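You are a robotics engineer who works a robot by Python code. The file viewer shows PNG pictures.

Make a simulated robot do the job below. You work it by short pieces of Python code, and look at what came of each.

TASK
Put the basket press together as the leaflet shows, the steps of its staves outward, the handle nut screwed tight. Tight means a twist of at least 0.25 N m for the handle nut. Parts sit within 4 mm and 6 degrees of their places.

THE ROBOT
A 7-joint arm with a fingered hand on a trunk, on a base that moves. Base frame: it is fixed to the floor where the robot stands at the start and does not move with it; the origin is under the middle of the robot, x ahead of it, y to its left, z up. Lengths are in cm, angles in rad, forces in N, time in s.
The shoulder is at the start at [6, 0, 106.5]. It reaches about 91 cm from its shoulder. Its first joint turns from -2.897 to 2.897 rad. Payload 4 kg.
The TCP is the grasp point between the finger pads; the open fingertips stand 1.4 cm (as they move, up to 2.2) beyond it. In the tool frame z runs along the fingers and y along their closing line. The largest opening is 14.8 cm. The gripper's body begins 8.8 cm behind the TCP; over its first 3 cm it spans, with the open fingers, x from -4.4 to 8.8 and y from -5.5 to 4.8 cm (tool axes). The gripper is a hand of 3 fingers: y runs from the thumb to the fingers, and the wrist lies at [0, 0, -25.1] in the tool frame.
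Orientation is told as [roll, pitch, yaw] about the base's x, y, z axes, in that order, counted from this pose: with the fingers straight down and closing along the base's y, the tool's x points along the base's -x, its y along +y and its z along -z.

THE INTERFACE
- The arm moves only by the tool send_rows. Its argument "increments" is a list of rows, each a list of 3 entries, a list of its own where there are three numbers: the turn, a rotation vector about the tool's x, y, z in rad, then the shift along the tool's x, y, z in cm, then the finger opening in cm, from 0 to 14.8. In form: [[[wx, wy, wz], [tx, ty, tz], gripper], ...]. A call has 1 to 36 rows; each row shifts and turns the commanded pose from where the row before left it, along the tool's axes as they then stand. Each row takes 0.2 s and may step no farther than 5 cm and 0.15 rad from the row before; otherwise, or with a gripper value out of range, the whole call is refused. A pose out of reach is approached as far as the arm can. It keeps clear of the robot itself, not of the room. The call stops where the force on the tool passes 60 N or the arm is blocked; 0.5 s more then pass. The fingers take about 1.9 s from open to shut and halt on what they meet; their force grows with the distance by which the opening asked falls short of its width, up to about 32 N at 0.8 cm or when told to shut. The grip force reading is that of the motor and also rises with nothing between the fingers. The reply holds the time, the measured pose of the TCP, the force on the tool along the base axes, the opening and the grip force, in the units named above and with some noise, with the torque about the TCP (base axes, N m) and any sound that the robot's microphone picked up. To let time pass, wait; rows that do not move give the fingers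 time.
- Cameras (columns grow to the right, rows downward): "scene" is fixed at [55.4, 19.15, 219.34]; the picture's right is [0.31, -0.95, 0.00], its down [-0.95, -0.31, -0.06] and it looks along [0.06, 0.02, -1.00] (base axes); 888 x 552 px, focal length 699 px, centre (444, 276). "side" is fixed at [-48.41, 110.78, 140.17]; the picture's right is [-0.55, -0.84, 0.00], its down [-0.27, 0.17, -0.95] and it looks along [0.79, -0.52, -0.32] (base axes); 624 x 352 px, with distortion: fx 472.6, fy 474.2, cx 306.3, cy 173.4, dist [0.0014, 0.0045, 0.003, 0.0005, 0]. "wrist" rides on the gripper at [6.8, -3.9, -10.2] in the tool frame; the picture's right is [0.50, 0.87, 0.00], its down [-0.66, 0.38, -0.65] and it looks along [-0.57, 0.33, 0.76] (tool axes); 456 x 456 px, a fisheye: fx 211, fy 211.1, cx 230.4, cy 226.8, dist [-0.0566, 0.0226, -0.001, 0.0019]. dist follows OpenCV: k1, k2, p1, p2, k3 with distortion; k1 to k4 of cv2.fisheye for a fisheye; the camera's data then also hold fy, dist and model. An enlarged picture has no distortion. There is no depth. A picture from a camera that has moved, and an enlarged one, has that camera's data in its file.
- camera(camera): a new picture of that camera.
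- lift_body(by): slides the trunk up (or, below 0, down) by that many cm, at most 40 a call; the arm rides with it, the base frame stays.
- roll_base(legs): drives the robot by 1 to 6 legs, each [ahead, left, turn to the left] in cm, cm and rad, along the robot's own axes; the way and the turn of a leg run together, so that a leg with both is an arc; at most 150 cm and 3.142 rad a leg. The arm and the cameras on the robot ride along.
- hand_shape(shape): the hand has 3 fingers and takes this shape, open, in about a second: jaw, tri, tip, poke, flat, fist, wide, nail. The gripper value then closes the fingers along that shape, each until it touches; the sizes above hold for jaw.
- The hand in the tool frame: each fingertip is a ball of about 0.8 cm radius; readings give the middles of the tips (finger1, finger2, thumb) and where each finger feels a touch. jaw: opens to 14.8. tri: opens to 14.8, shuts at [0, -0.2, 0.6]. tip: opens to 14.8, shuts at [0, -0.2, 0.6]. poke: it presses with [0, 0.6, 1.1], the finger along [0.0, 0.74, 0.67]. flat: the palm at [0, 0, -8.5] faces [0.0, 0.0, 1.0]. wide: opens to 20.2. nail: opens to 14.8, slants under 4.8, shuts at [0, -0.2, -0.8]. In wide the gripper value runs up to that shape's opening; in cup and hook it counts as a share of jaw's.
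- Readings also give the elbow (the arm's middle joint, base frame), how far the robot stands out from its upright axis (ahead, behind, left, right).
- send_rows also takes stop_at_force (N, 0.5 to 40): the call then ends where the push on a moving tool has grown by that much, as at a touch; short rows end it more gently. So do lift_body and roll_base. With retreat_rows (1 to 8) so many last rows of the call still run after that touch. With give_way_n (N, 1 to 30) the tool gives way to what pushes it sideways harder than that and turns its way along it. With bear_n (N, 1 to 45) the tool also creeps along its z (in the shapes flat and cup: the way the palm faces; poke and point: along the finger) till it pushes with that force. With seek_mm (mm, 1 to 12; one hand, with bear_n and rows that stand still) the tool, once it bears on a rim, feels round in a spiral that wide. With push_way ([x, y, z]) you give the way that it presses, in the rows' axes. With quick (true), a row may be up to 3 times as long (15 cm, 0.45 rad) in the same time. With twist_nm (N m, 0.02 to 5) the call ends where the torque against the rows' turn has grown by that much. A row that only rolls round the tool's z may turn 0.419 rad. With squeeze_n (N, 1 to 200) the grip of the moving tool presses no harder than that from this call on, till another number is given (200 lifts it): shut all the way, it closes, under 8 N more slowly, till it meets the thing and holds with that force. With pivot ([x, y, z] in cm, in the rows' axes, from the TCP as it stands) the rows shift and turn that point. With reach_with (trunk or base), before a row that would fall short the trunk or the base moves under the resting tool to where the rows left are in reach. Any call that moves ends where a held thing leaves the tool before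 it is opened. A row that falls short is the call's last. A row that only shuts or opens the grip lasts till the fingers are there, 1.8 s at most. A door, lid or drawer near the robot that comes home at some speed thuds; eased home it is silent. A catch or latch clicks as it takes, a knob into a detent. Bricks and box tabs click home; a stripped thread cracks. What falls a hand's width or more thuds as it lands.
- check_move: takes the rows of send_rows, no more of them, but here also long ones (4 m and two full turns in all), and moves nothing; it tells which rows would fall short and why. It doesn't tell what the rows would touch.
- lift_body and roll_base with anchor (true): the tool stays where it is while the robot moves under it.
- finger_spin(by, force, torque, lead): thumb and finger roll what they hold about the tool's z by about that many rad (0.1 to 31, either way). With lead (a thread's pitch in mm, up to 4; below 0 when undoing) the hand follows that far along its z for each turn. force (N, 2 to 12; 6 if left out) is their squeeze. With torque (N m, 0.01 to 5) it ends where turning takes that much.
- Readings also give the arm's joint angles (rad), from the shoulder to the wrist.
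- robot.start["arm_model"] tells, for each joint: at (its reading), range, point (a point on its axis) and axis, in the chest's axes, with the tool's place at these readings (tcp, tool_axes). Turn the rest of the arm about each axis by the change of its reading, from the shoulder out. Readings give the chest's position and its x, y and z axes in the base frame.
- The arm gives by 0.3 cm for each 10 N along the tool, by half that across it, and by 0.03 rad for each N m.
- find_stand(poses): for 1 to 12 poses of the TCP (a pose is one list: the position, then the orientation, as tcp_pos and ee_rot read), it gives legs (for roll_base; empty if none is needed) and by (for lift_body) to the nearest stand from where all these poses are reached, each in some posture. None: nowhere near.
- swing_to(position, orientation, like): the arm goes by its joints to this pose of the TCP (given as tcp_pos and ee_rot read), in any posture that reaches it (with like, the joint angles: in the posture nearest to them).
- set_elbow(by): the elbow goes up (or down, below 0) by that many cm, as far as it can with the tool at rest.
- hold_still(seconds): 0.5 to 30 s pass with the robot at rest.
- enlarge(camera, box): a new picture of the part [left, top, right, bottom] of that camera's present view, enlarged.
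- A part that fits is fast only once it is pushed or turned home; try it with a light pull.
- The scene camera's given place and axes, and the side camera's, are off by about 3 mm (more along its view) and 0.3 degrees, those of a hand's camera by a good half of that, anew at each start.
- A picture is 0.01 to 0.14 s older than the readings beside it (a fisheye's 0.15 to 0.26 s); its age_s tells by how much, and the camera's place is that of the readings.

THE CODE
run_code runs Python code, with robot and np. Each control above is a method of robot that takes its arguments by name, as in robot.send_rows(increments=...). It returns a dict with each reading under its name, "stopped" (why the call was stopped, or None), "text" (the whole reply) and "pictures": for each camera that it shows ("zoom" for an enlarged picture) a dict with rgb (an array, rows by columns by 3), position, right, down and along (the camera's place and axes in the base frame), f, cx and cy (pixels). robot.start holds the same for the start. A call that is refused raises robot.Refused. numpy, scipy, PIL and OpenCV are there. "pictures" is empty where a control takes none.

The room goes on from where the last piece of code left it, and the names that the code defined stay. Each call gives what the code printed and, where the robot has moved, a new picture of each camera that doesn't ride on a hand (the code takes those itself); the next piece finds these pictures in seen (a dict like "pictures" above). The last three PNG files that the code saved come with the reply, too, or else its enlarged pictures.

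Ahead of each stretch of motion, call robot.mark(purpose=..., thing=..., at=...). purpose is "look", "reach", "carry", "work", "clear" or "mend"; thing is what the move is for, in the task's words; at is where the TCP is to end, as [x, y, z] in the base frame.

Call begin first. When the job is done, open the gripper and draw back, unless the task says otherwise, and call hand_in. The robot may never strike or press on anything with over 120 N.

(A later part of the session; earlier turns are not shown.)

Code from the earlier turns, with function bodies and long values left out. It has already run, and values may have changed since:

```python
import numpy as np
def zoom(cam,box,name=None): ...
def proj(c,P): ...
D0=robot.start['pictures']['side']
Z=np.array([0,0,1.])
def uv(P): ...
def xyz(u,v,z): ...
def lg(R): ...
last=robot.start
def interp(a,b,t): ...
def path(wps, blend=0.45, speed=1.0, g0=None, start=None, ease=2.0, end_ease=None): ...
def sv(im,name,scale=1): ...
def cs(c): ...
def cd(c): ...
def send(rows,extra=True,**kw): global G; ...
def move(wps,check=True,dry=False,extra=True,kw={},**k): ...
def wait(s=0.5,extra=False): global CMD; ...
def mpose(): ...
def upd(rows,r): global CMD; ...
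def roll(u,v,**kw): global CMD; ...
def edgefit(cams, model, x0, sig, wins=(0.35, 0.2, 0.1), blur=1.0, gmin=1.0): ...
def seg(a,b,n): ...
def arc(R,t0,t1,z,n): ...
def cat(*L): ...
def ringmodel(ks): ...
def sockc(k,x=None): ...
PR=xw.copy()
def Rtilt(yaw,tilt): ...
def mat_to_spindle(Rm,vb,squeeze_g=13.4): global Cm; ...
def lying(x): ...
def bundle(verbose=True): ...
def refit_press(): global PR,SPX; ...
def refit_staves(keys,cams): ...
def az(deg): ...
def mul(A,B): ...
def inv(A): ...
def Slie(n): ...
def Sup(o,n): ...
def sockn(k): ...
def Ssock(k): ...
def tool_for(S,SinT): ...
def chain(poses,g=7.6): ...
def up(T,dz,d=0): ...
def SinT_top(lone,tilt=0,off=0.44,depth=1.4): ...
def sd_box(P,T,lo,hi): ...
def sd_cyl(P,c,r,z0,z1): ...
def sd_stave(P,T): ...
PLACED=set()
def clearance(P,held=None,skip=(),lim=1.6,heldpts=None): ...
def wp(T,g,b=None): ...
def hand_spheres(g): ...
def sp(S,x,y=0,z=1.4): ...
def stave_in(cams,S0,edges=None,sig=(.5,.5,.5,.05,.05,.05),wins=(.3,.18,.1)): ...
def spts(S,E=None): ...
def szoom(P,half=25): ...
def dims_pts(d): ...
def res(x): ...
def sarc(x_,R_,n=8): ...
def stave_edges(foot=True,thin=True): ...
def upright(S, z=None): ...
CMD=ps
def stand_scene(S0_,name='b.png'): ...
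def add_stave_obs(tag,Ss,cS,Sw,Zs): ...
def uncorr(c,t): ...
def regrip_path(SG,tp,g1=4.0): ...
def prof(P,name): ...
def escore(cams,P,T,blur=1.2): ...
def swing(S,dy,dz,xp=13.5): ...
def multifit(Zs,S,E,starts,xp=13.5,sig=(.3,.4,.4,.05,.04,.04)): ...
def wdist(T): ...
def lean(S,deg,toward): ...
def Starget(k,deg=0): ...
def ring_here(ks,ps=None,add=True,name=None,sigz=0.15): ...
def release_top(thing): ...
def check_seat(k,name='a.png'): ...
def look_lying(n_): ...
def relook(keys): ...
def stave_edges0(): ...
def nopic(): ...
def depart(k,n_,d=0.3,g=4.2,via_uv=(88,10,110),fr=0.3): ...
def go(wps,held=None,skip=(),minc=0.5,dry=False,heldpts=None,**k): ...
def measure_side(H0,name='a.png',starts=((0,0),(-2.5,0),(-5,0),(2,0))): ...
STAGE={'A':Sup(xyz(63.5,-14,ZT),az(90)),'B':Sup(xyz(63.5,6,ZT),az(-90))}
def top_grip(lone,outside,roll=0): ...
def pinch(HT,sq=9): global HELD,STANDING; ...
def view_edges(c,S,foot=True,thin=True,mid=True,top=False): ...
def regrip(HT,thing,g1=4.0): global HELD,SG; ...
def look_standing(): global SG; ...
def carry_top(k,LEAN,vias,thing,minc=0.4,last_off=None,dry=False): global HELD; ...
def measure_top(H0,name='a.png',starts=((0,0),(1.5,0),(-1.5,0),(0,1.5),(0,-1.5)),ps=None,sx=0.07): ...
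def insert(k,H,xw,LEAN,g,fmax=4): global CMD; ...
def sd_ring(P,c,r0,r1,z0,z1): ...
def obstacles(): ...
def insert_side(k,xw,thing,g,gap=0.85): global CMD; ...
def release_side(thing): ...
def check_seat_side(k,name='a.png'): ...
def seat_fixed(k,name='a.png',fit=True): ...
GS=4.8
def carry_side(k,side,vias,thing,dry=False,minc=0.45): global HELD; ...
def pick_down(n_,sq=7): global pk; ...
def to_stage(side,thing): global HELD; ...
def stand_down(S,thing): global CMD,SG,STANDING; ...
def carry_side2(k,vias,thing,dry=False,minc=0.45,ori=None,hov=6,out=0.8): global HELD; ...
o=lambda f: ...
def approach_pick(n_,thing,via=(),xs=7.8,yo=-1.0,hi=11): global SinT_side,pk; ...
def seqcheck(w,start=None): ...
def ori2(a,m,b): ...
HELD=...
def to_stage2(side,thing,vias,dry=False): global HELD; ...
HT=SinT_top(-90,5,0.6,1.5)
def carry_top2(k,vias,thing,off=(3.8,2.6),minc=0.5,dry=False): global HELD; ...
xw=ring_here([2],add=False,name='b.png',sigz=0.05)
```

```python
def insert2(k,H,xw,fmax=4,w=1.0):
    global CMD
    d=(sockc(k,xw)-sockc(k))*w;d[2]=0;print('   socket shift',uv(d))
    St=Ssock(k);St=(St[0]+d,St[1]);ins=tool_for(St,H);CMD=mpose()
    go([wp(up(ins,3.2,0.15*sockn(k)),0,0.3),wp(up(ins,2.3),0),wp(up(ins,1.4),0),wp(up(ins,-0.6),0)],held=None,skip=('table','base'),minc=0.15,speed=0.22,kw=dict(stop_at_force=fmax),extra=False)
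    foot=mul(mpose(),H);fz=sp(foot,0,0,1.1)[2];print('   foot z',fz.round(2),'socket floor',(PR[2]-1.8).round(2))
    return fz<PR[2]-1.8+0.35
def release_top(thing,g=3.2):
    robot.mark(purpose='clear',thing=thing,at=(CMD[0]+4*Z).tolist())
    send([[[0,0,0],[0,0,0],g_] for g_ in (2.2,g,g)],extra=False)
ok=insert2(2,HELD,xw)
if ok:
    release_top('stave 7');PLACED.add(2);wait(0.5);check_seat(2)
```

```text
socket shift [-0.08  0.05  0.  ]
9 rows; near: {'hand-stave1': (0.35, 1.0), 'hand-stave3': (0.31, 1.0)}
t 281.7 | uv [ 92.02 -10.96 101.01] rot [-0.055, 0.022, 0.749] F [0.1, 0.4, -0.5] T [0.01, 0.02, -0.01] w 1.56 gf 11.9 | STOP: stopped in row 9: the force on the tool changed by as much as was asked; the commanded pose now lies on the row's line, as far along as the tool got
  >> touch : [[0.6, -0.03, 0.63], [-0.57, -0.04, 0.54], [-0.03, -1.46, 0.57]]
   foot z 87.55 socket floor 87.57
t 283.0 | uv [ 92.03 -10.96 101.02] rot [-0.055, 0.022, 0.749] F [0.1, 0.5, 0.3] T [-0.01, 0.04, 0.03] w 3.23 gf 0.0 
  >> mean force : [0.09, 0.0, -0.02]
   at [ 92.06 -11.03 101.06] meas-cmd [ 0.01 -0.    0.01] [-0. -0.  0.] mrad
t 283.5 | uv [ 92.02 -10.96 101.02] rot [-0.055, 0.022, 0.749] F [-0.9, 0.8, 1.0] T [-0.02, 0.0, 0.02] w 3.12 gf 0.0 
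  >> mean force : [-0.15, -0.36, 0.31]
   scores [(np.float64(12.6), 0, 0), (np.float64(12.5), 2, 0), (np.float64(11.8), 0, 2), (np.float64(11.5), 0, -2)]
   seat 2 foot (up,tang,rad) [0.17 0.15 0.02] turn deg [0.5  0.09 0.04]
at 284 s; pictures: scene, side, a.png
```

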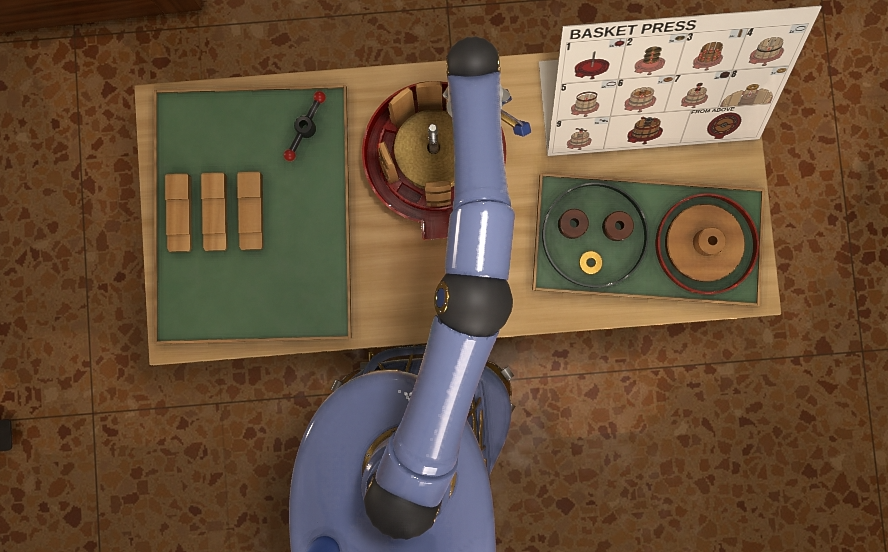

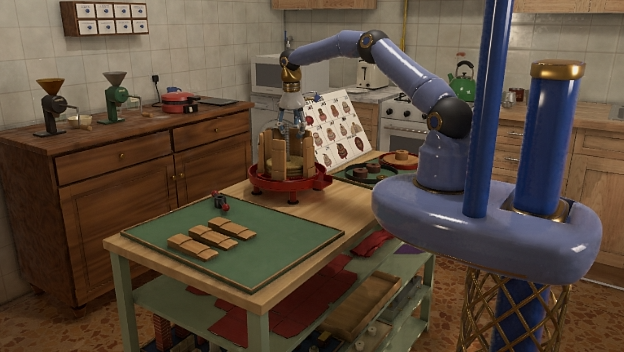

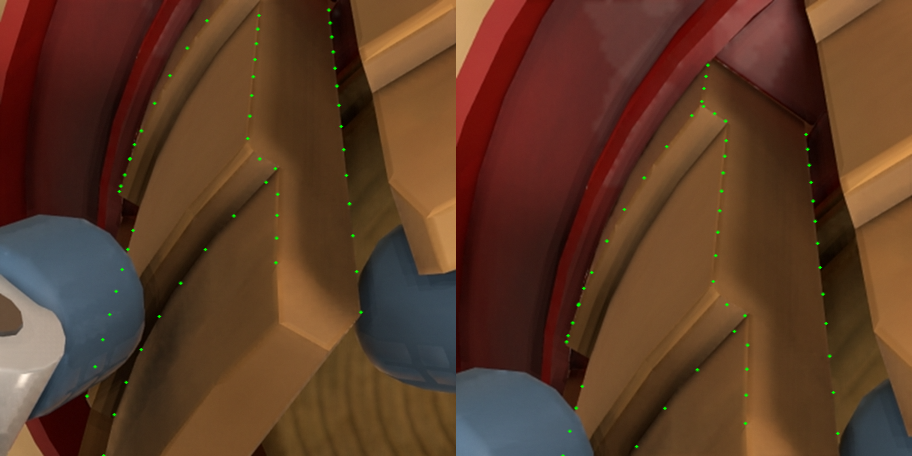

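```python
relook(['B3','B4'])
SinT_side=(np.array([-7.8,-1.05,1.42]),np.diag([1.,-1,-1]));pk=tool_for(Slie('B3'),SinT_side)
a=(*CMD,0);b=(*pk,0);o=lambda f:interp(a,b,f)[1]
via=[(CMD[0]+4.5*Z,CMD[1],3.2,0.3),(xyz(89.5,-7.5,111),o(0.15),4.0),(xyz(85,13,110),o(0.6),7.1)]
approach_pick('B3','stave 8',via=via,xs=7.8,yo=-1.05,hi=10)
if not last['stopped']:
    HELD=pick_down('B3');print(HELD[0],np.degrees(lg(SinT_side[1].T@HELD[1])))
    vias=[((75,29,94),0.12),((65,10,96),0.88)]
    S=to_stage2('B','stave 8',vias)
```

```text
B3 moved [ 0.  0. -0.] 0.0 0.006 44 used
B4 moved [-0.01  0.   -0.  ] -0.02 0.006 44 used
17 rows; near: {'hand-stave1': (0.22, 0.01), 'hand-stave2': (0.28, 0.07), 'hand-stave3': (0.09, 0.01), 'hand-B3': (1.44, 1.0)}
t 287.3 | uv [81.85 34.36 87.46] rot [-0.003, -0.001, 0.34] F [0.3, 1.3, 0.2] T [0.05, -0.04, -0.01] w 6.89 gf 0.1 
   at [81.79 34.37 87.43] meas-cmd [ 0.03  0.16 -0.06] [-3. -0. -1.] mrad
t 287.8 | uv [81.88 34.31 87.5 ] rot [-0.003, -0.001, 0.34] F [-0.7, -0.3, -0.9] T [0.02, 0.0, -0.01] w 6.89 gf 0.1 
  >> mean force : [0.17, 0.3, 0.13]
   stave fit: shift [-0.1   0.03 -0.  ] turn deg [-0.   -0.    0.04] res 0.015 51
t 289.9 | uv [81.91 34.17 84.31] rot [-0.001, -0.001, 0.34] F [0.4, -0.8, 1.6] T [0.05, 0.04, -0.01] w 6.94 gf 0.0 | STOP: stopped in row 5: the force on the tool changed by as much as was asked; the commanded pose now lies on the row's line, as far along as the tool got
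  >> touch : [[3.67, 2.23, 1.49], [-3.71, 2.24, 1.49], None]
t 291.2 | uv [81.89 34.19 84.31] rot [-0.001, -0.001, 0.34] F [0.5, 0.7, 0.5] T [0.02, 0.04, 0.04] w 5.62 gf 7.3 
  tips [[2.83, 1.79, 0.45], [-2.63, 1.7, 0.5], [0.01, -3.78, 0.6]] q [-0.304, 1.105, 0.417, 1.258, -0.492, 0.878, -0.693] chest [ 26.75   4.98 115.43] head -0.2
  >> mean force : [-0.03, -0.25, 0.6]
  >> touch : [[2.82, 1.21, 0.5], [-2.68, 1.15, 0.54], [-0.06, -3.24, 0.65]]
   at [81.92 34.2  84.33] meas-cmd [-0.01  0.02 -0.  ] [-0.  0.  0.] mrad
[-7.69 -1.06  1.47] [-0.07 -0.04  0.09]
21 rows; near: {'hand-table': (1.25, 0.01), 'held-table': (1.14, 0.01), 'hand-B4': (0.56, 0.01)}
t 295.9 | uv [64.63  4.48 91.37] rot [-1.826, 1.565, -2.999] F [-0.8, 0.9, -1.4] T [0.02, 0.01, -0.02] w 5.68 gf 7.3 
  >> touch : [[2.76, 1.06, 0.41], [-2.8, 0.95, 0.42], [0.0, -3.45, 0.59]]
   at [64.59  4.37 91.38] meas-cmd [ 0.02 -0.17 -0.11] [2. 3. 4.] mrad
t 296.4 | uv [64.63  4.51 91.39] rot [-1.559, 1.566, -2.733] F [-0.9, -0.3, -0.2] T [0.01, -0.01, -0.01] w 5.68 gf 7.0 
  >> mean force : [-0.13, 0.0, -0.42]
  >> touch : [[2.82, 1.08, 0.44], [-2.8, 1.06, 0.51], [0.02, -3.35, 0.6]]
   scores [(np.float64(14.7), 0, 0), (np.float64(14.7), 2, 0), (np.float64(14.7), -2.5, 0), (np.float64(10.7), -5, 0)]
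   in hand [-7.6  -1.21  1.52] [ 0.15 -0.16 -0.7 ] foot [63.35  5.91 83.81] axis [0.016, -0.002, 1.0] n az -89.6
at 296 s; pictures: scene, side, a.png
```

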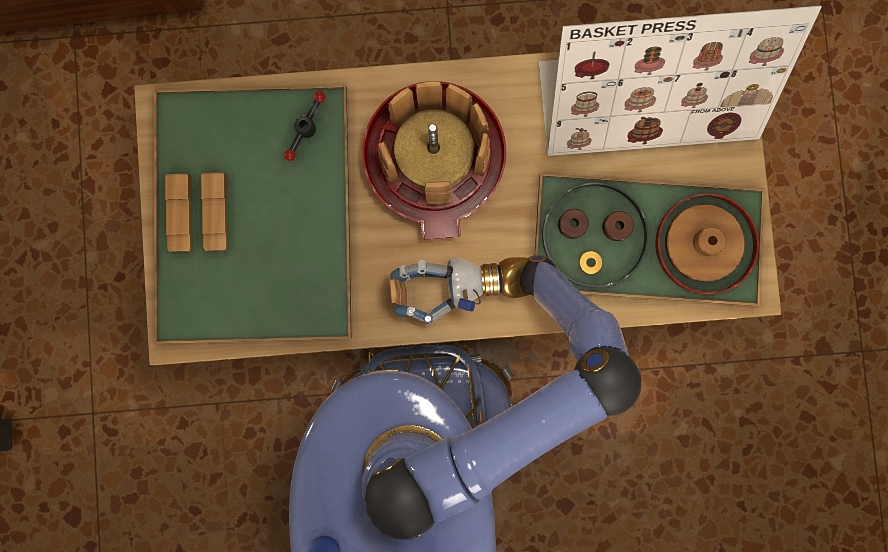

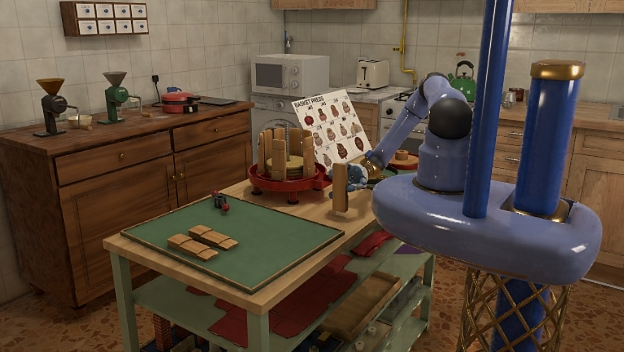

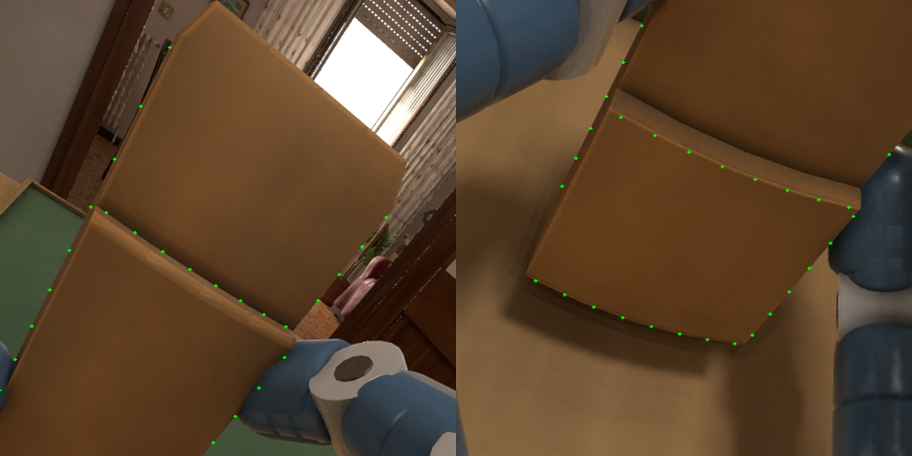

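```python
stand_down(S,'stave 8')
HT=SinT_top(-90,4,0.6,1.5)
regrip(HT,'stave 8')
S=pinch(HT,12)
vias=[((68,-4,106),0.4),((75,-13,106),0.9)]
carry_top2(4,vias,'stave 8',dry=True)
```

```text
t 298.2 | uv [64.32  4.46 89.57] rot [1.448, 1.557, 0.275] F [0.4, 0.5, -0.8] T [0.0, -0.02, 0.06] w 5.66 gf 7.0 | STOP: stopped in row 5: the force on the tool changed by as much as was asked; the commanded pose now lies on the row's line, as far along as the tool got
  >> touch : [[2.99, 1.1, 0.5], [-2.76, 1.07, 0.47], [0.0, -3.44, 0.59]]
   foot z 81.92
t 300.5 | uv [64.31  4.46 89.6 ] rot [1.464, 1.559, 0.29] F [0.1, 0.7, 0.7] T [-0.03, -0.01, 0.0] w 8.27 gf 0.0 
  >> mean force : [-0.07, -0.01, -0.32]
   at [64.31  4.43 89.57] meas-cmd [-0.01  0.    0.03] [ 0.  1. -0.] mrad
   scores [(np.float64(14.5), -2, 0), (np.float64(14.4), 0, 0), (np.float64(14.4), 2, 0)]
   in hand [-7.57 -1.29  1.54] [ 0.12 -0.29 -0.72] foot [63.1   5.96 81.98] axis [0.0, -0.004, 1.0] n az -89.6
   gap 1.3
19 rows; near: {'hand-table': (0.81, 0.01), 'hand-standing': (0.62, 0.01)}
t 304.8 | uv [63.01  6.01 99.19] rot [-0.066, 0.002, 0.395] F [0.4, 0.5, -0.7] T [0.0, 0.02, 0.01] w 3.99 gf 0.0 
   at [63.03  6.07 99.22] meas-cmd [-0.06  0.09  0.17] [ 4.  2. -3.] mrad
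t 305.3 | uv [63.03  6.04 99.16] rot [-0.064, 0.004, 0.395] F [-0.1, -0.1, 0.0] T [-0.03, 0.0, 0.04] w 4.03 gf 0.1 
  >> mean force : [0.04, -0.26, -0.32]
   stave fit: shift [ 0.09  0.12 -0.11] turn deg [-0.46  0.    0.  ] res 0.006 164
t 306.5 | uv [63.14  5.9  95.42] rot [-0.074, -0.001, 0.389] F [-0.4, 0.6, 0.8] T [-0.05, 0.01, 0.01] w 3.38 gf 0.0 
   at [63.07  5.86 95.37] meas-cmd [ 0.03 -0.17 -0.08] [-4. -0. -2.] mrad
t 307.8 | uv [63.14  5.9  95.44] rot [-0.074, -0.002, 0.389] F [-0.4, 0.3, -0.2] T [-0.01, 0.0, 0.02] w 1.54 gf 12.2 
  tips [[1.2, 0.75, 0.49], [-0.9, 0.68, 0.57], [-0.02, -1.77, 0.62]] q [0.623, 0.344, 0.789, 2.4, -0.592, 0.588, -0.923] chest [ 26.75   4.97 115.43] head -0.2
  >> mean force : [0.28, -0.02, 0.3]
  >> touch : [[1.17, 0.12, 0.52], [-0.89, 0.11, 0.65], [-0.1, -1.16, 0.53]]
   at [63.07  5.85 95.4 ] meas-cmd [ 0.02 -0.09 -0.02] [-2. -1. -1.] mrad
t 308.3 | uv [63.14  5.9  95.43] rot [-0.074, -0.002, 0.389] F [-0.1, 0.1, -0.8] T [0.02, -0.02, -0.02] w 1.49 gf 12.1 
  >> mean force : [0.12, -0.1, 0.08]
  >> touch : [[0.42, 0.43, 0.42], [-0.29, 0.27, 0.48], [0.01, -1.21, 0.49]]
   scores [(np.float64(11.7), 0, 1), (np.float64(11.6), -1.5, 1), (np.float64(11.6), -1.5, -1), (np.float64(11.6), 0, -1)]
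   foot [63.13  6.18 81.9 ] axis [0.001, -0.01, 1.0] n az -90.2 | in tool: grip [-0.07 -0.41  0.02] axis [-0.002, -0.084, -0.996]
14 rows; near: {'held-pan': (1.37, 1.0)}
ok 14 rows
at 308 s; pictures: scene, side, a.png
```

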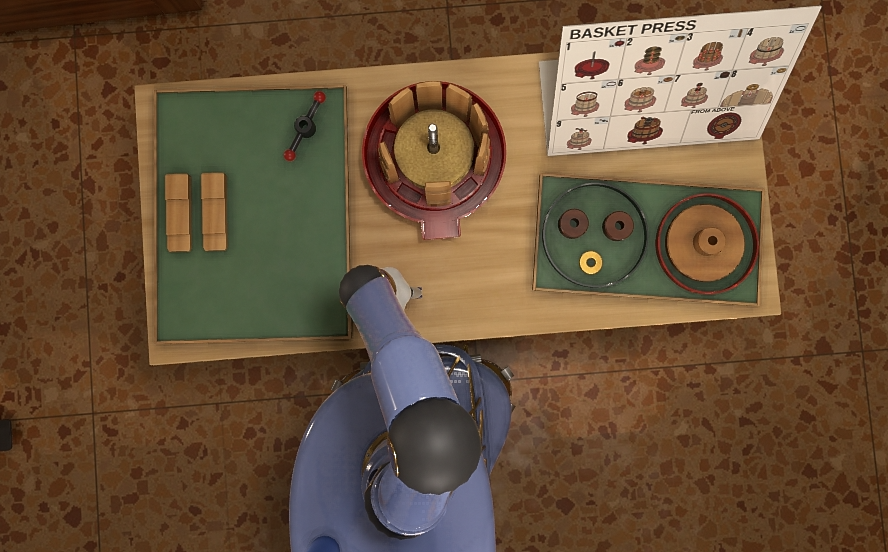

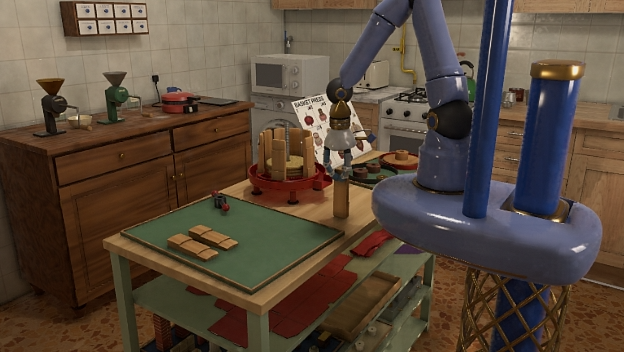

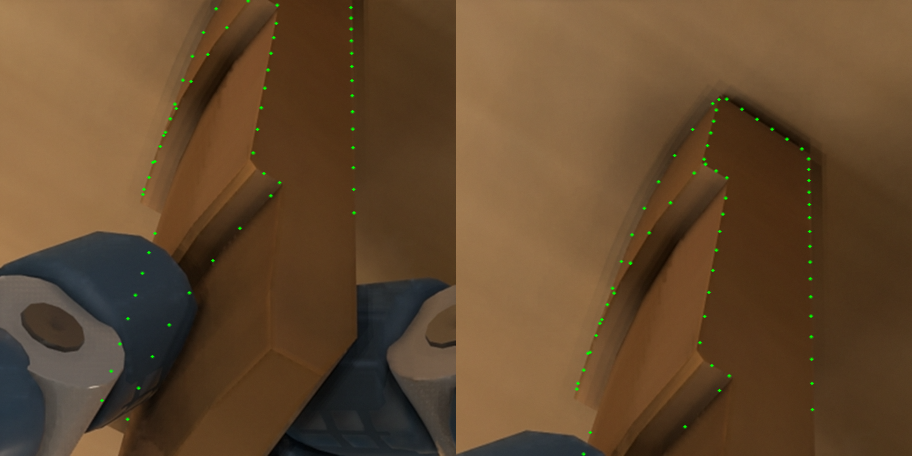

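```python
S=carry_top2(4,[((68,-1,106),0.35),((76.5,-10.5,105.5),0.95)],'stave 8')
xw=ring_here([4],add=False,name='b.png',sigz=0.05)
```

```text
14 rows; near: {'held-pan': (1.37, 1.0)}
t 311.6 | uv [ 80.78  -9.68 105.02] rot [-0.082, 0.002, -0.536] F [0.3, 1.1, -0.5] T [0.03, -0.01, -0.02] w 1.43 gf 12.1 
  >> touch : [[0.44, 0.43, 0.38], [-0.3, 0.26, 0.56], [-0.03, -1.12, 0.61]]
   at [ 80.78  -9.7  105.01] meas-cmd [0.13 0.18 0.16] [4. 0. 5.] mrad
t 312.1 | uv [ 80.78  -9.69 105.02] rot [-0.08, 0.0, -0.536] F [-0.2, -0.1, -1.0] T [0.03, 0.02, 0.0] w 1.43 gf 12.4 
  >> mean force : [0.52, 0.08, -1.21]
  >> touch : [[0.44, 0.47, 0.36], [-0.35, 0.27, 0.47], [0.02, -1.19, 0.61]]
   scores [(np.float64(13.8), 0, 1), (np.float64(13.8), 0, -1), (np.float64(13.7), -1.5, 1), (np.float64(12.0), 1.5, 1)]
   foot [80.88 -9.68 91.52] axis [0.006, 0.002, 1.0] n az -143.0 | in tool: grip [-0.08 -0.42  0.03] axis [-0.003, -0.074, -0.997]
   ring [89.59 -3.36 89.37] 23.12 0.006 27 vs [89.41 -3.46 89.37]
at 312 s; pictures: scene, side, a.png, b.png
```

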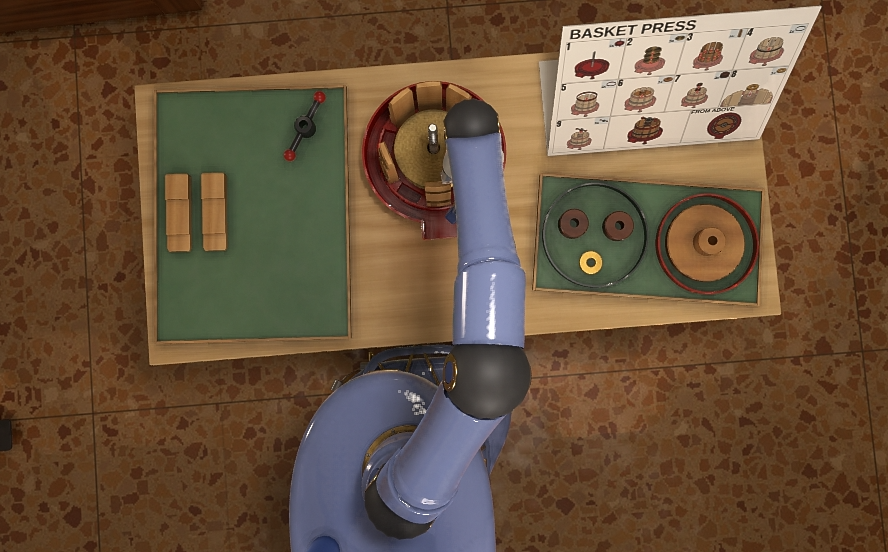

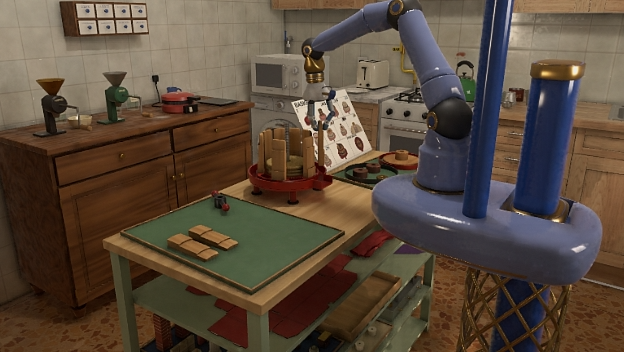

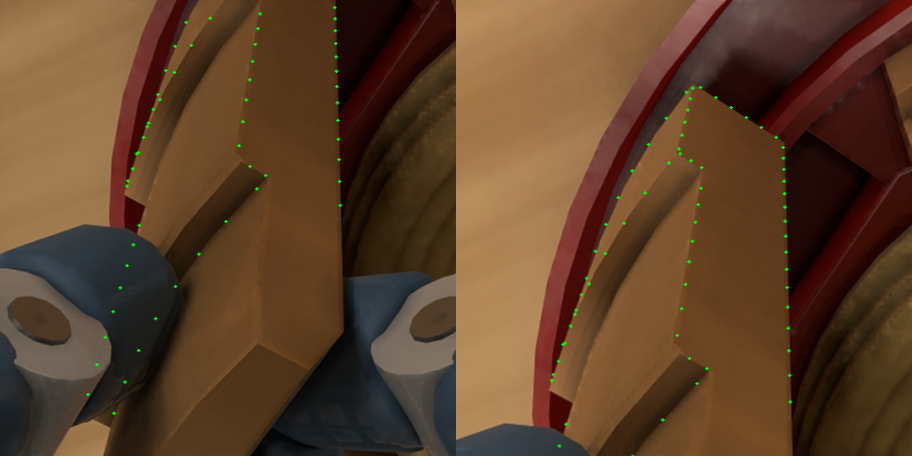

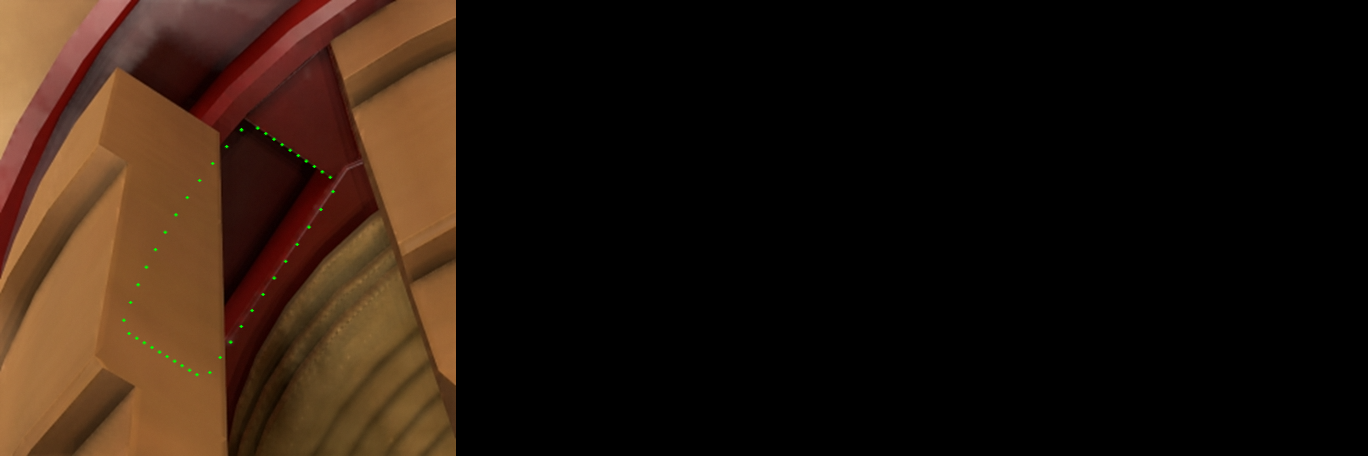

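```python
ok=insert2(4,HELD,xw,w=0.35)
if ok:
    release_top('stave 8');PLACED.add(4);wait(0.5);check_seat(4)
```

```text
socket shift [0.06 0.03 0.  ]
9 rows; near: {'hand-stave5': (0.14, 1.0), 'hand-stave3': (0.21, 1.0)}
Traceback (most recent call last):
  File "code123", line 2, in <module>
    ok=insert2(4,HELD,xw,w=0.35)
  File "code119", line 6, in insert2
    go([wp(up(ins,3.2,0.15*sockn(k)),0,0.3),wp(up(ins,2.3),0),wp(up(ins,1.4),0),wp(up(ins,-0.6),0)],held=None,skip=('table','base'),minc=0.15,speed=0.22,kw=dict(stop_at_force=fmax),extra=False)
    ~~^^^^^^^^^^^^^^^^^^^^^^^^^^^^^^^^^^^^^^^^^^^^^^^^^^^^^^^^^^^^^^^^^^^^^^^^^^^^^^^^^^^^^^^^^^^^^^^^^^^^^^^^^^^^^^^^^^^^^^^^^^^^^^^^^^^^^^^^^^^^^^^^^^^^^^^^^^^^^^^^^^^^^^^^^^^^^^^^^^^^^^^^^^^
  File "code78", line 6, in go
    if any(d<min(minc,c0.get(key,(9,))[0]-0.05) for key,(d,_) in c.items()) and not dry: raise RuntimeError('clearance')
                                                                                         ^^^^^^^^^^^^^^^^^^^^^^^^^^^^^^^
RuntimeError: clearance
at 312 s; pictures: none, as the robot has not moved
```

```python
def insert2(k,H,xw,fmax=4,w=1.0):
    global CMD
    d=(sockc(k,xw)-sockc(k))*w;d[2]=0;print('   socket shift',uv(d))
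    St=Ssock(k);St=(St[0]+d,St[1]);ins=tool_for(St,H);CMD=mpose()
    w_=[wp(up(ins,3.2,0.15*sockn(k)),0,0.3),wp(up(ins,2.3),0),wp(up(ins,1.4),0)]
    c=clearance(path(w_+[wp(ins,0)],start=CMD)[1],skip=('table','base'));print(c)
    if min([v[0] for v in c.values()]+[9])<0.15: raise RuntimeError('clearance')
    move(w_+[wp(up(ins,-0.6),0)],speed=0.22,kw=dict(stop_at_force=fmax),extra=False)
    foot=mul(mpose(),H);fz=sp(foot,0,0,1.1)[2];print('   foot z',fz.round(2),'socket floor',(PR[2]-1.8).round(2))
    return fz<PR[2]-1.8+0.35
ok=insert2(4,HELD,xw,w=0.35)
if ok:
    release_top('stave 8');PLACED.add(4);wait(0.5);check_seat(4)
```

```text
socket shift [0.06 0.03 0.  ]
{('hand', 'stave3'): (0.23, 1.0), ('hand', 'stave5'): (0.16, 1.0)}
t 315.3 | uv [ 82.65  -8.36 100.8 ] rot [-0.075, -0.004, -0.542] F [-0.2, -0.8, -0.3] T [0.02, -0.02, -0.02] w 1.51 gf 11.7 | STOP: stopped in row 9: the force on the tool changed by as much as was asked; the commanded pose now lies on the row's line, as far along as the tool got
  >> touch : [None, None, [0.02, -1.23, 0.57]]
   foot z 87.31 socket floor 87.57
t 316.9 | uv [ 82.65  -8.37 100.84] rot [-0.075, -0.004, -0.542] F [0.4, -0.7, 0.2] T [-0.03, 0.0, 0.01] w 3.2 gf 0.0 
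  >> mean force : [0.07, -0.06, -0.19]
   at [ 82.64  -8.41 100.85] meas-cmd [-0.   -0.01  0.04] [-0.  0. -0.] mrad
t 317.4 | uv [ 82.65  -8.37 100.84] rot [-0.075, -0.004, -0.542] F [0.3, 0.2, 0.6] T [-0.02, -0.01, 0.01] w 3.22 gf 0.1 
  >> mean force : [-0.11, 0.5, 0.07]
   scores [(np.float64(13.1), 0, -2), (np.float64(13.1), 2, 0), (np.float64(13.0), 0, 0), (np.float64(13.0), 0, 2)]
   seat 4 foot (up,tang,rad) [0.05 0.85 0.16] turn deg [ 1.31  0.93 -3.76]
at 317 s; pictures: scene, side, a.png
```

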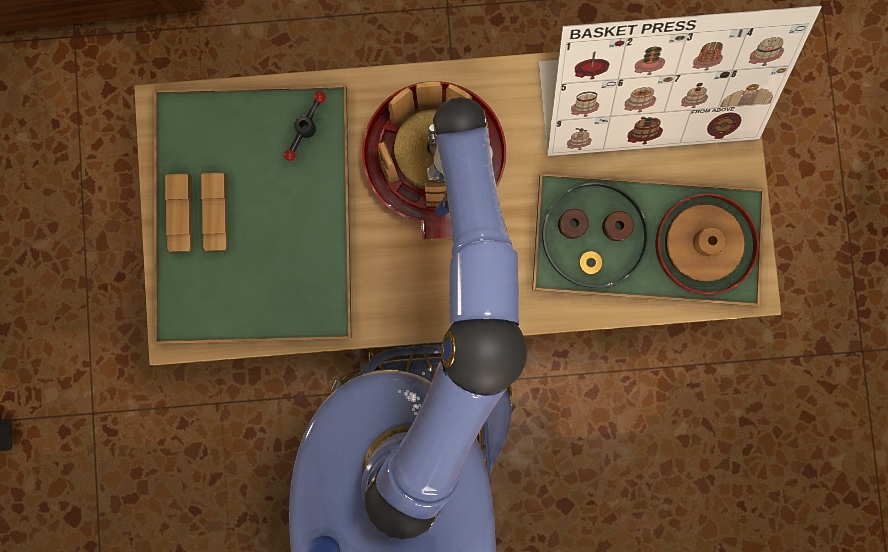

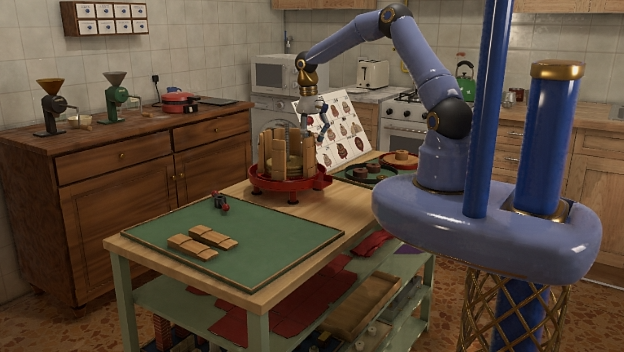

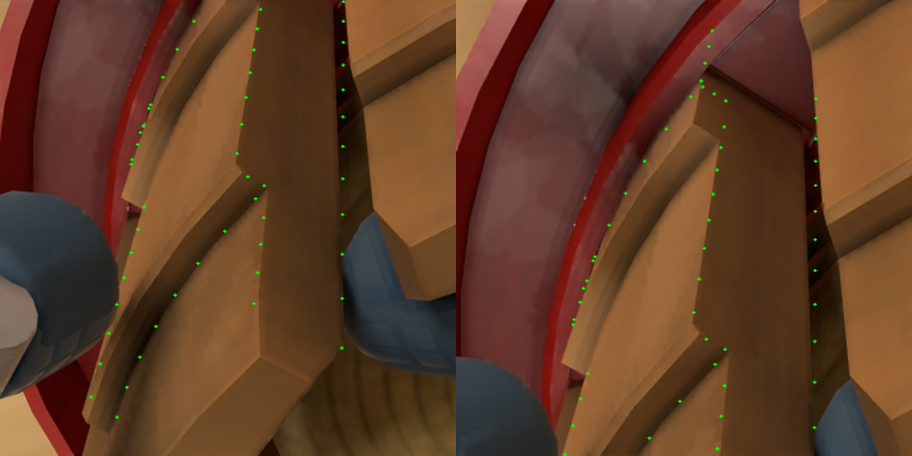

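```python
relook(['B4','B5'])
SinT_side=(np.array([-8.0,-1.05,1.42]),np.diag([1.,-1,-1]));pk=tool_for(Slie('B4'),SinT_side)
a=(*CMD,0);b=(*pk,0);o=lambda f:interp(a,b,f)[1]
via=[(CMD[0]+4.5*Z,CMD[1],3.2,0.3),(xyz(81,-3,108),o(0.12),4.0),(xyz(80.5,16,106),o(0.6),7.1)]
approach_pick('B4','stave 9',via=via,xs=8.0,yo=-1.05,hi=10)
seat_fixed(4,'b.png')
if not last['stopped']:
    HELD=pick_down('B4');print(HELD[0],np.degrees(lg(SinT_side[1].T@HELD[1])))
    for (u_,v_) in [(66,6),(66,2),(65,-2),(64,-8)]:
        STAGE['C']=(xyz(u_,v_,82.0),STAGE['A'][1]);print(u_,v_)
        try: to_stage2('C','stave 9',[((76,35,94),0.08),((u_+2,v_+5,96),0.85)],dry=True)
        except RuntimeError as e: print(e)
```

```text
B4 moved [ 0. -0. -0.] -0.0 0.004 44 used
B5 moved [ 0.02 -0.   -0.  ] 0.01 0.008 44 used
17 rows; near: {'hand-stave3': (-0.08, 0.03), 'hand-stave4': (0.03, 0.06), 'hand-stave5': (-0.15, 0.01), 'hand-B4': (1.44, 1.0)}
t 321.3 | uv [81.83 41.22 87.37] rot [-0.001, -0.002, 0.335] F [-1.0, 0.2, -0.7] T [0.03, 0.02, 0.01] w 7.06 gf 0.1 
   at [81.87 41.22 87.32] meas-cmd [-0.03 -0.01 -0.17] [-1. -1. -6.] mrad
t 321.8 | uv [81.88 41.2  87.42] rot [0.0, -0.002, 0.335] F [1.4, -1.0, -0.3] T [-0.02, 0.0, -0.01] w 7.06 gf 0.0 
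  >> mean force : [-0.07, -0.14, -0.37]
   stave fit: shift [-0.08  0.09 -0.  ] turn deg [-0.   -0.    0.08] res 0.014 52
t 324.0 | uv [82.06 41.27 84.29] rot [0.0, -0.002, 0.344] F [-0.8, 0.2, 1.6] T [0.07, -0.04, -0.03] w 7.06 gf 0.0 | STOP: stopped in row 5: the force on the tool changed by as much as was asked; the commanded pose now lies on the row's line, as far along as the tool got
  >> touch : [None, [-3.71, 2.18, 1.51], None]
t 325.1 | uv [82.04 41.17 84.29] rot [-0.002, 0.0, 0.344] F [-0.5, -0.3, -0.2] T [0.0, 0.02, -0.03] w 5.65 gf 7.0 
  tips [[2.8, 1.85, 0.46], [-2.76, 1.85, 0.44], [-0.01, -3.8, 0.58]] q [-0.354, 1.272, 0.641, 0.993, -0.709, 1.07, -0.565] chest [ 26.75   4.99 115.42] head -0.2
  >> mean force : [0.1, 0.12, 0.59]
  >> touch : [[2.74, 1.21, 0.53], [-2.69, 1.21, 0.5], [-0.04, -3.19, 0.61]]
   at [82.09 41.19 84.25] meas-cmd [-0.   -0.07 -0.09] [-2.  2.  1.] mrad
[-7.86 -1.1   1.38] [-0.05  0.02 -0.11]
66 6
22 rows; near: {'hand-table': (1.22, 0.01), 'held-table': (1.18, 0.01), 'hand-B5': (0.53, 0.01)}
ok 22 rows
66 2
22 rows; near: {'hand-table': (1.22, 0.01), 'held-table': (1.18, 0.01), 'hand-B5': (0.53, 0.01)}
ok 22 rows
65 -2
22 rows; near: {'hand-table': (1.22, 0.01), 'held-table': (1.18, 0.01), 'hand-B5': (0.53, 0.01)}
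ok 22 rows
64 -8
22 rows; near: {'hand-table': (1.22, 0.01), 'held-table': (1.18, 0.01), 'hand-B5': (0.53, 0.01), 'held-spout': (1.0, 0.75)}
ok 22 rows
at 325 s; pictures: scene, side, b.png
```

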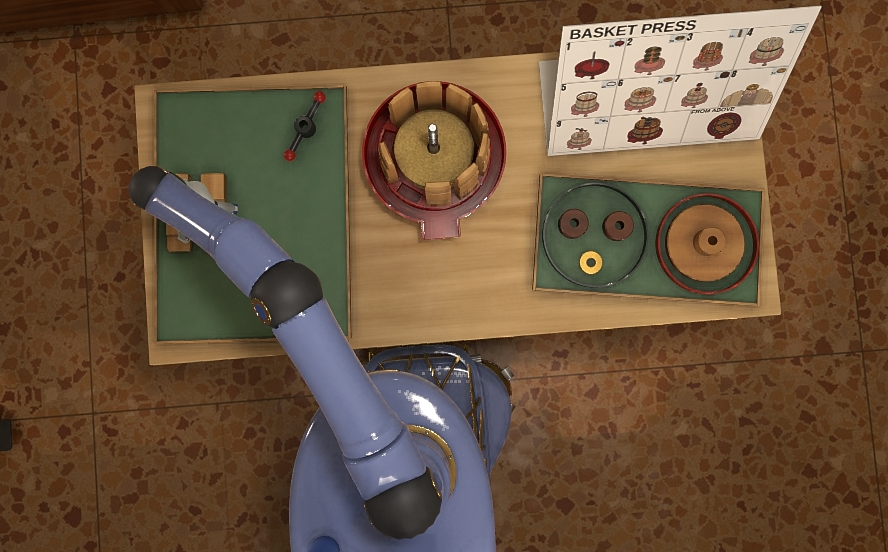

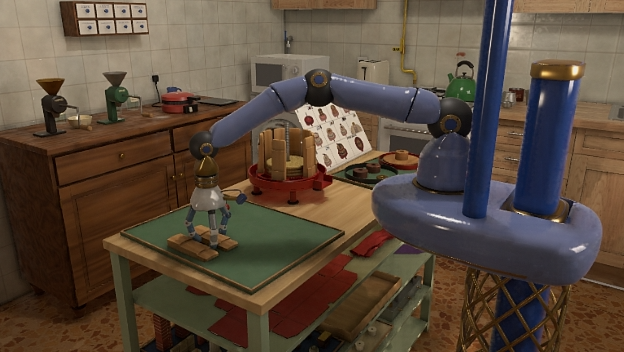

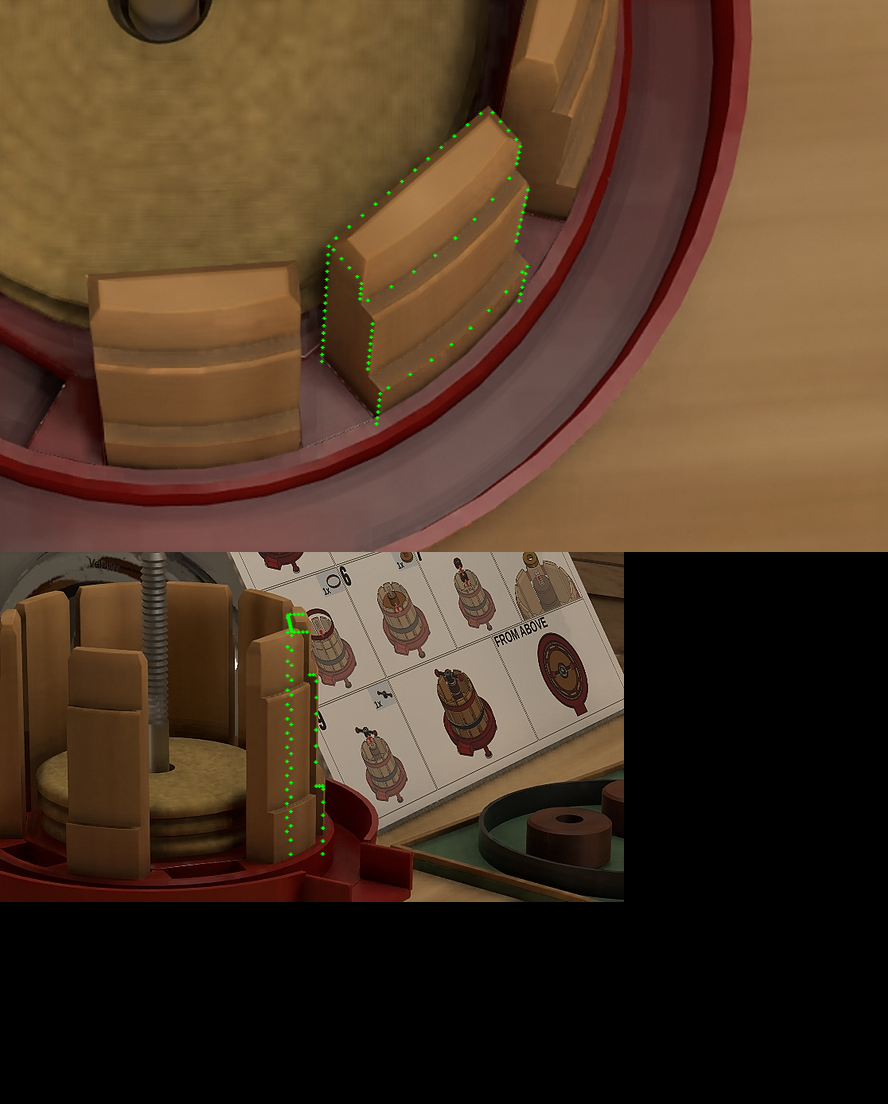

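```python
STAGE['C']=(xyz(66,6,82.0),STAGE['A'][1]);HT=SinT_top(90,-2.7,-0.6,1.55)
st=tool_for(STAGE['C'],HELD);a=(*CMD,0);b=(*st,0);vias=[((76,35,94),0.08),((68,11,96),0.85)]
w=[wp(up(CMD,4),GS)]+[(xyz(*q),interp(a,b,f)[1],GS) for q,f in vias]+[wp(st,GS)]
C0=CMD;CMD=st;tp=tool_for(STAGE['C'],HT);w+=regrip_path(STAGE['C'],tp)+[wp(tp,0)];CMD=C0
for k in (8,6):
    ins=tool_for(Ssock(k),HT);okk=seqcheck(w+[wp(up(tp,8),0),wp(up(ins,4,3*sockn(k)),0),wp(ins,0)])
    if k==8: ok8=okk
if ok8:
    S=to_stage2('C','stave 9',vias)
```

```text
every row is in reach [61.51, 61.25, 56.12, 51.83, 49.43, 50.89, 49.47, 37.7, 34.53, 33.81, 35.9, 62.57, 60.73]
every row is in reach [61.51, 61.25, 56.12, 51.83, 49.43, 50.89, 49.47, 37.7, 34.53, 33.81, 35.9, 48.0, 49.37]
22 rows; near: {'hand-table': (1.22, 0.01), 'held-table': (1.18, 0.01), 'hand-B5': (0.53, 0.01)}
t 329.9 | uv [64.93  7.37 91.67] rot [-0.102, 1.568, 1.862] F [0.0, -0.6, -0.9] T [0.0, -0.01, -0.04] w 5.65 gf 6.9 
  >> touch : [[2.84, 1.15, 0.54], [-2.77, 1.12, 0.54], [-0.06, -3.3, 0.7]]
   at [64.96  7.38 91.62] meas-cmd [ 0.04 -0.   -0.04] [ 3. -2.  0.] mrad
t 330.4 | uv [64.93  7.4  91.69] rot [-0.318, 1.567, 1.645] F [1.2, 0.1, -0.9] T [-0.02, -0.01, -0.03] w 5.65 gf 6.7 
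  >> mean force : [-0.08, 0.03, -0.99]
  >> touch : [[2.73, 1.1, 0.5], [-2.68, 1.13, 0.48], [-0.03, -3.19, 0.56]]
   scores [(np.float64(13.8), 2, 0), (np.float64(13.8), -5, 0), (np.float64(13.8), 0, 0), (np.float64(13.7), -2.5, 0)]
   in hand [-7.92 -1.09  1.52] [ 0.37  0.11 -0.17] foot [66.07  5.94 83.73] axis [-0.004, -0.006, 1.0] n az 90.4
at 330 s; pictures: scene, side, a.png
```

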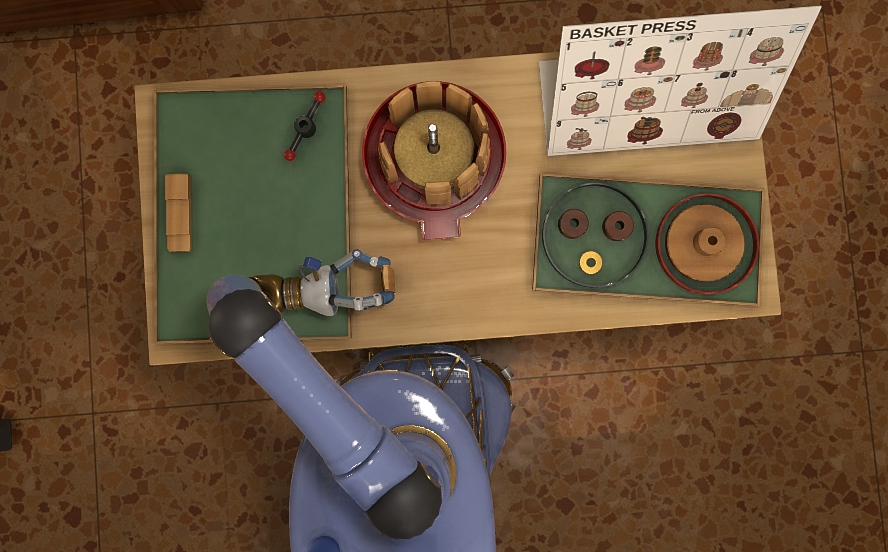

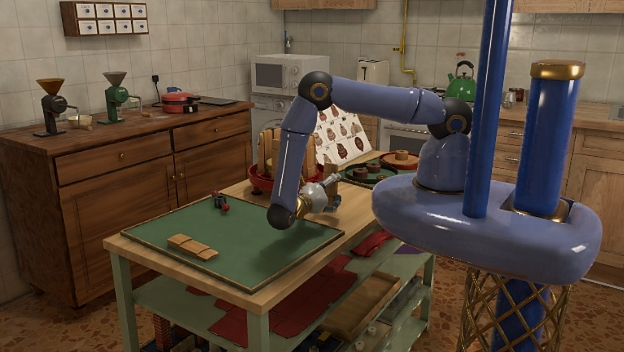

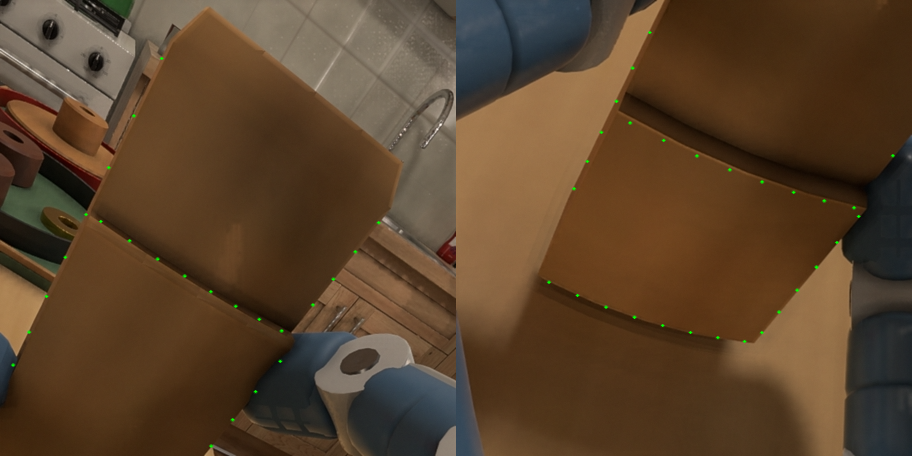

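```python
P0=xyz(57,14.5,83.3)
c1=cs(szoom(P0,14));q=proj(cd(D0),P0)[0];c2=cd(zoom('side',[q[0]-32,q[1]-18,q[0]+32,q[1]+18]))
sv(c1['rgb'],'a.png',1);sv(c2['rgb'],'b.png',1.5)
P1=xyz(62,13,85);q=proj(cd(D0),P1)[0];c3=cd(zoom('side',[q[0]-48,q[1]-27,q[0]+48,q[1]+27]));sv(c3['rgb'],'c.png',1.5)
```

```text
at 330 s; pictures: a.png, b.png, c.png
```

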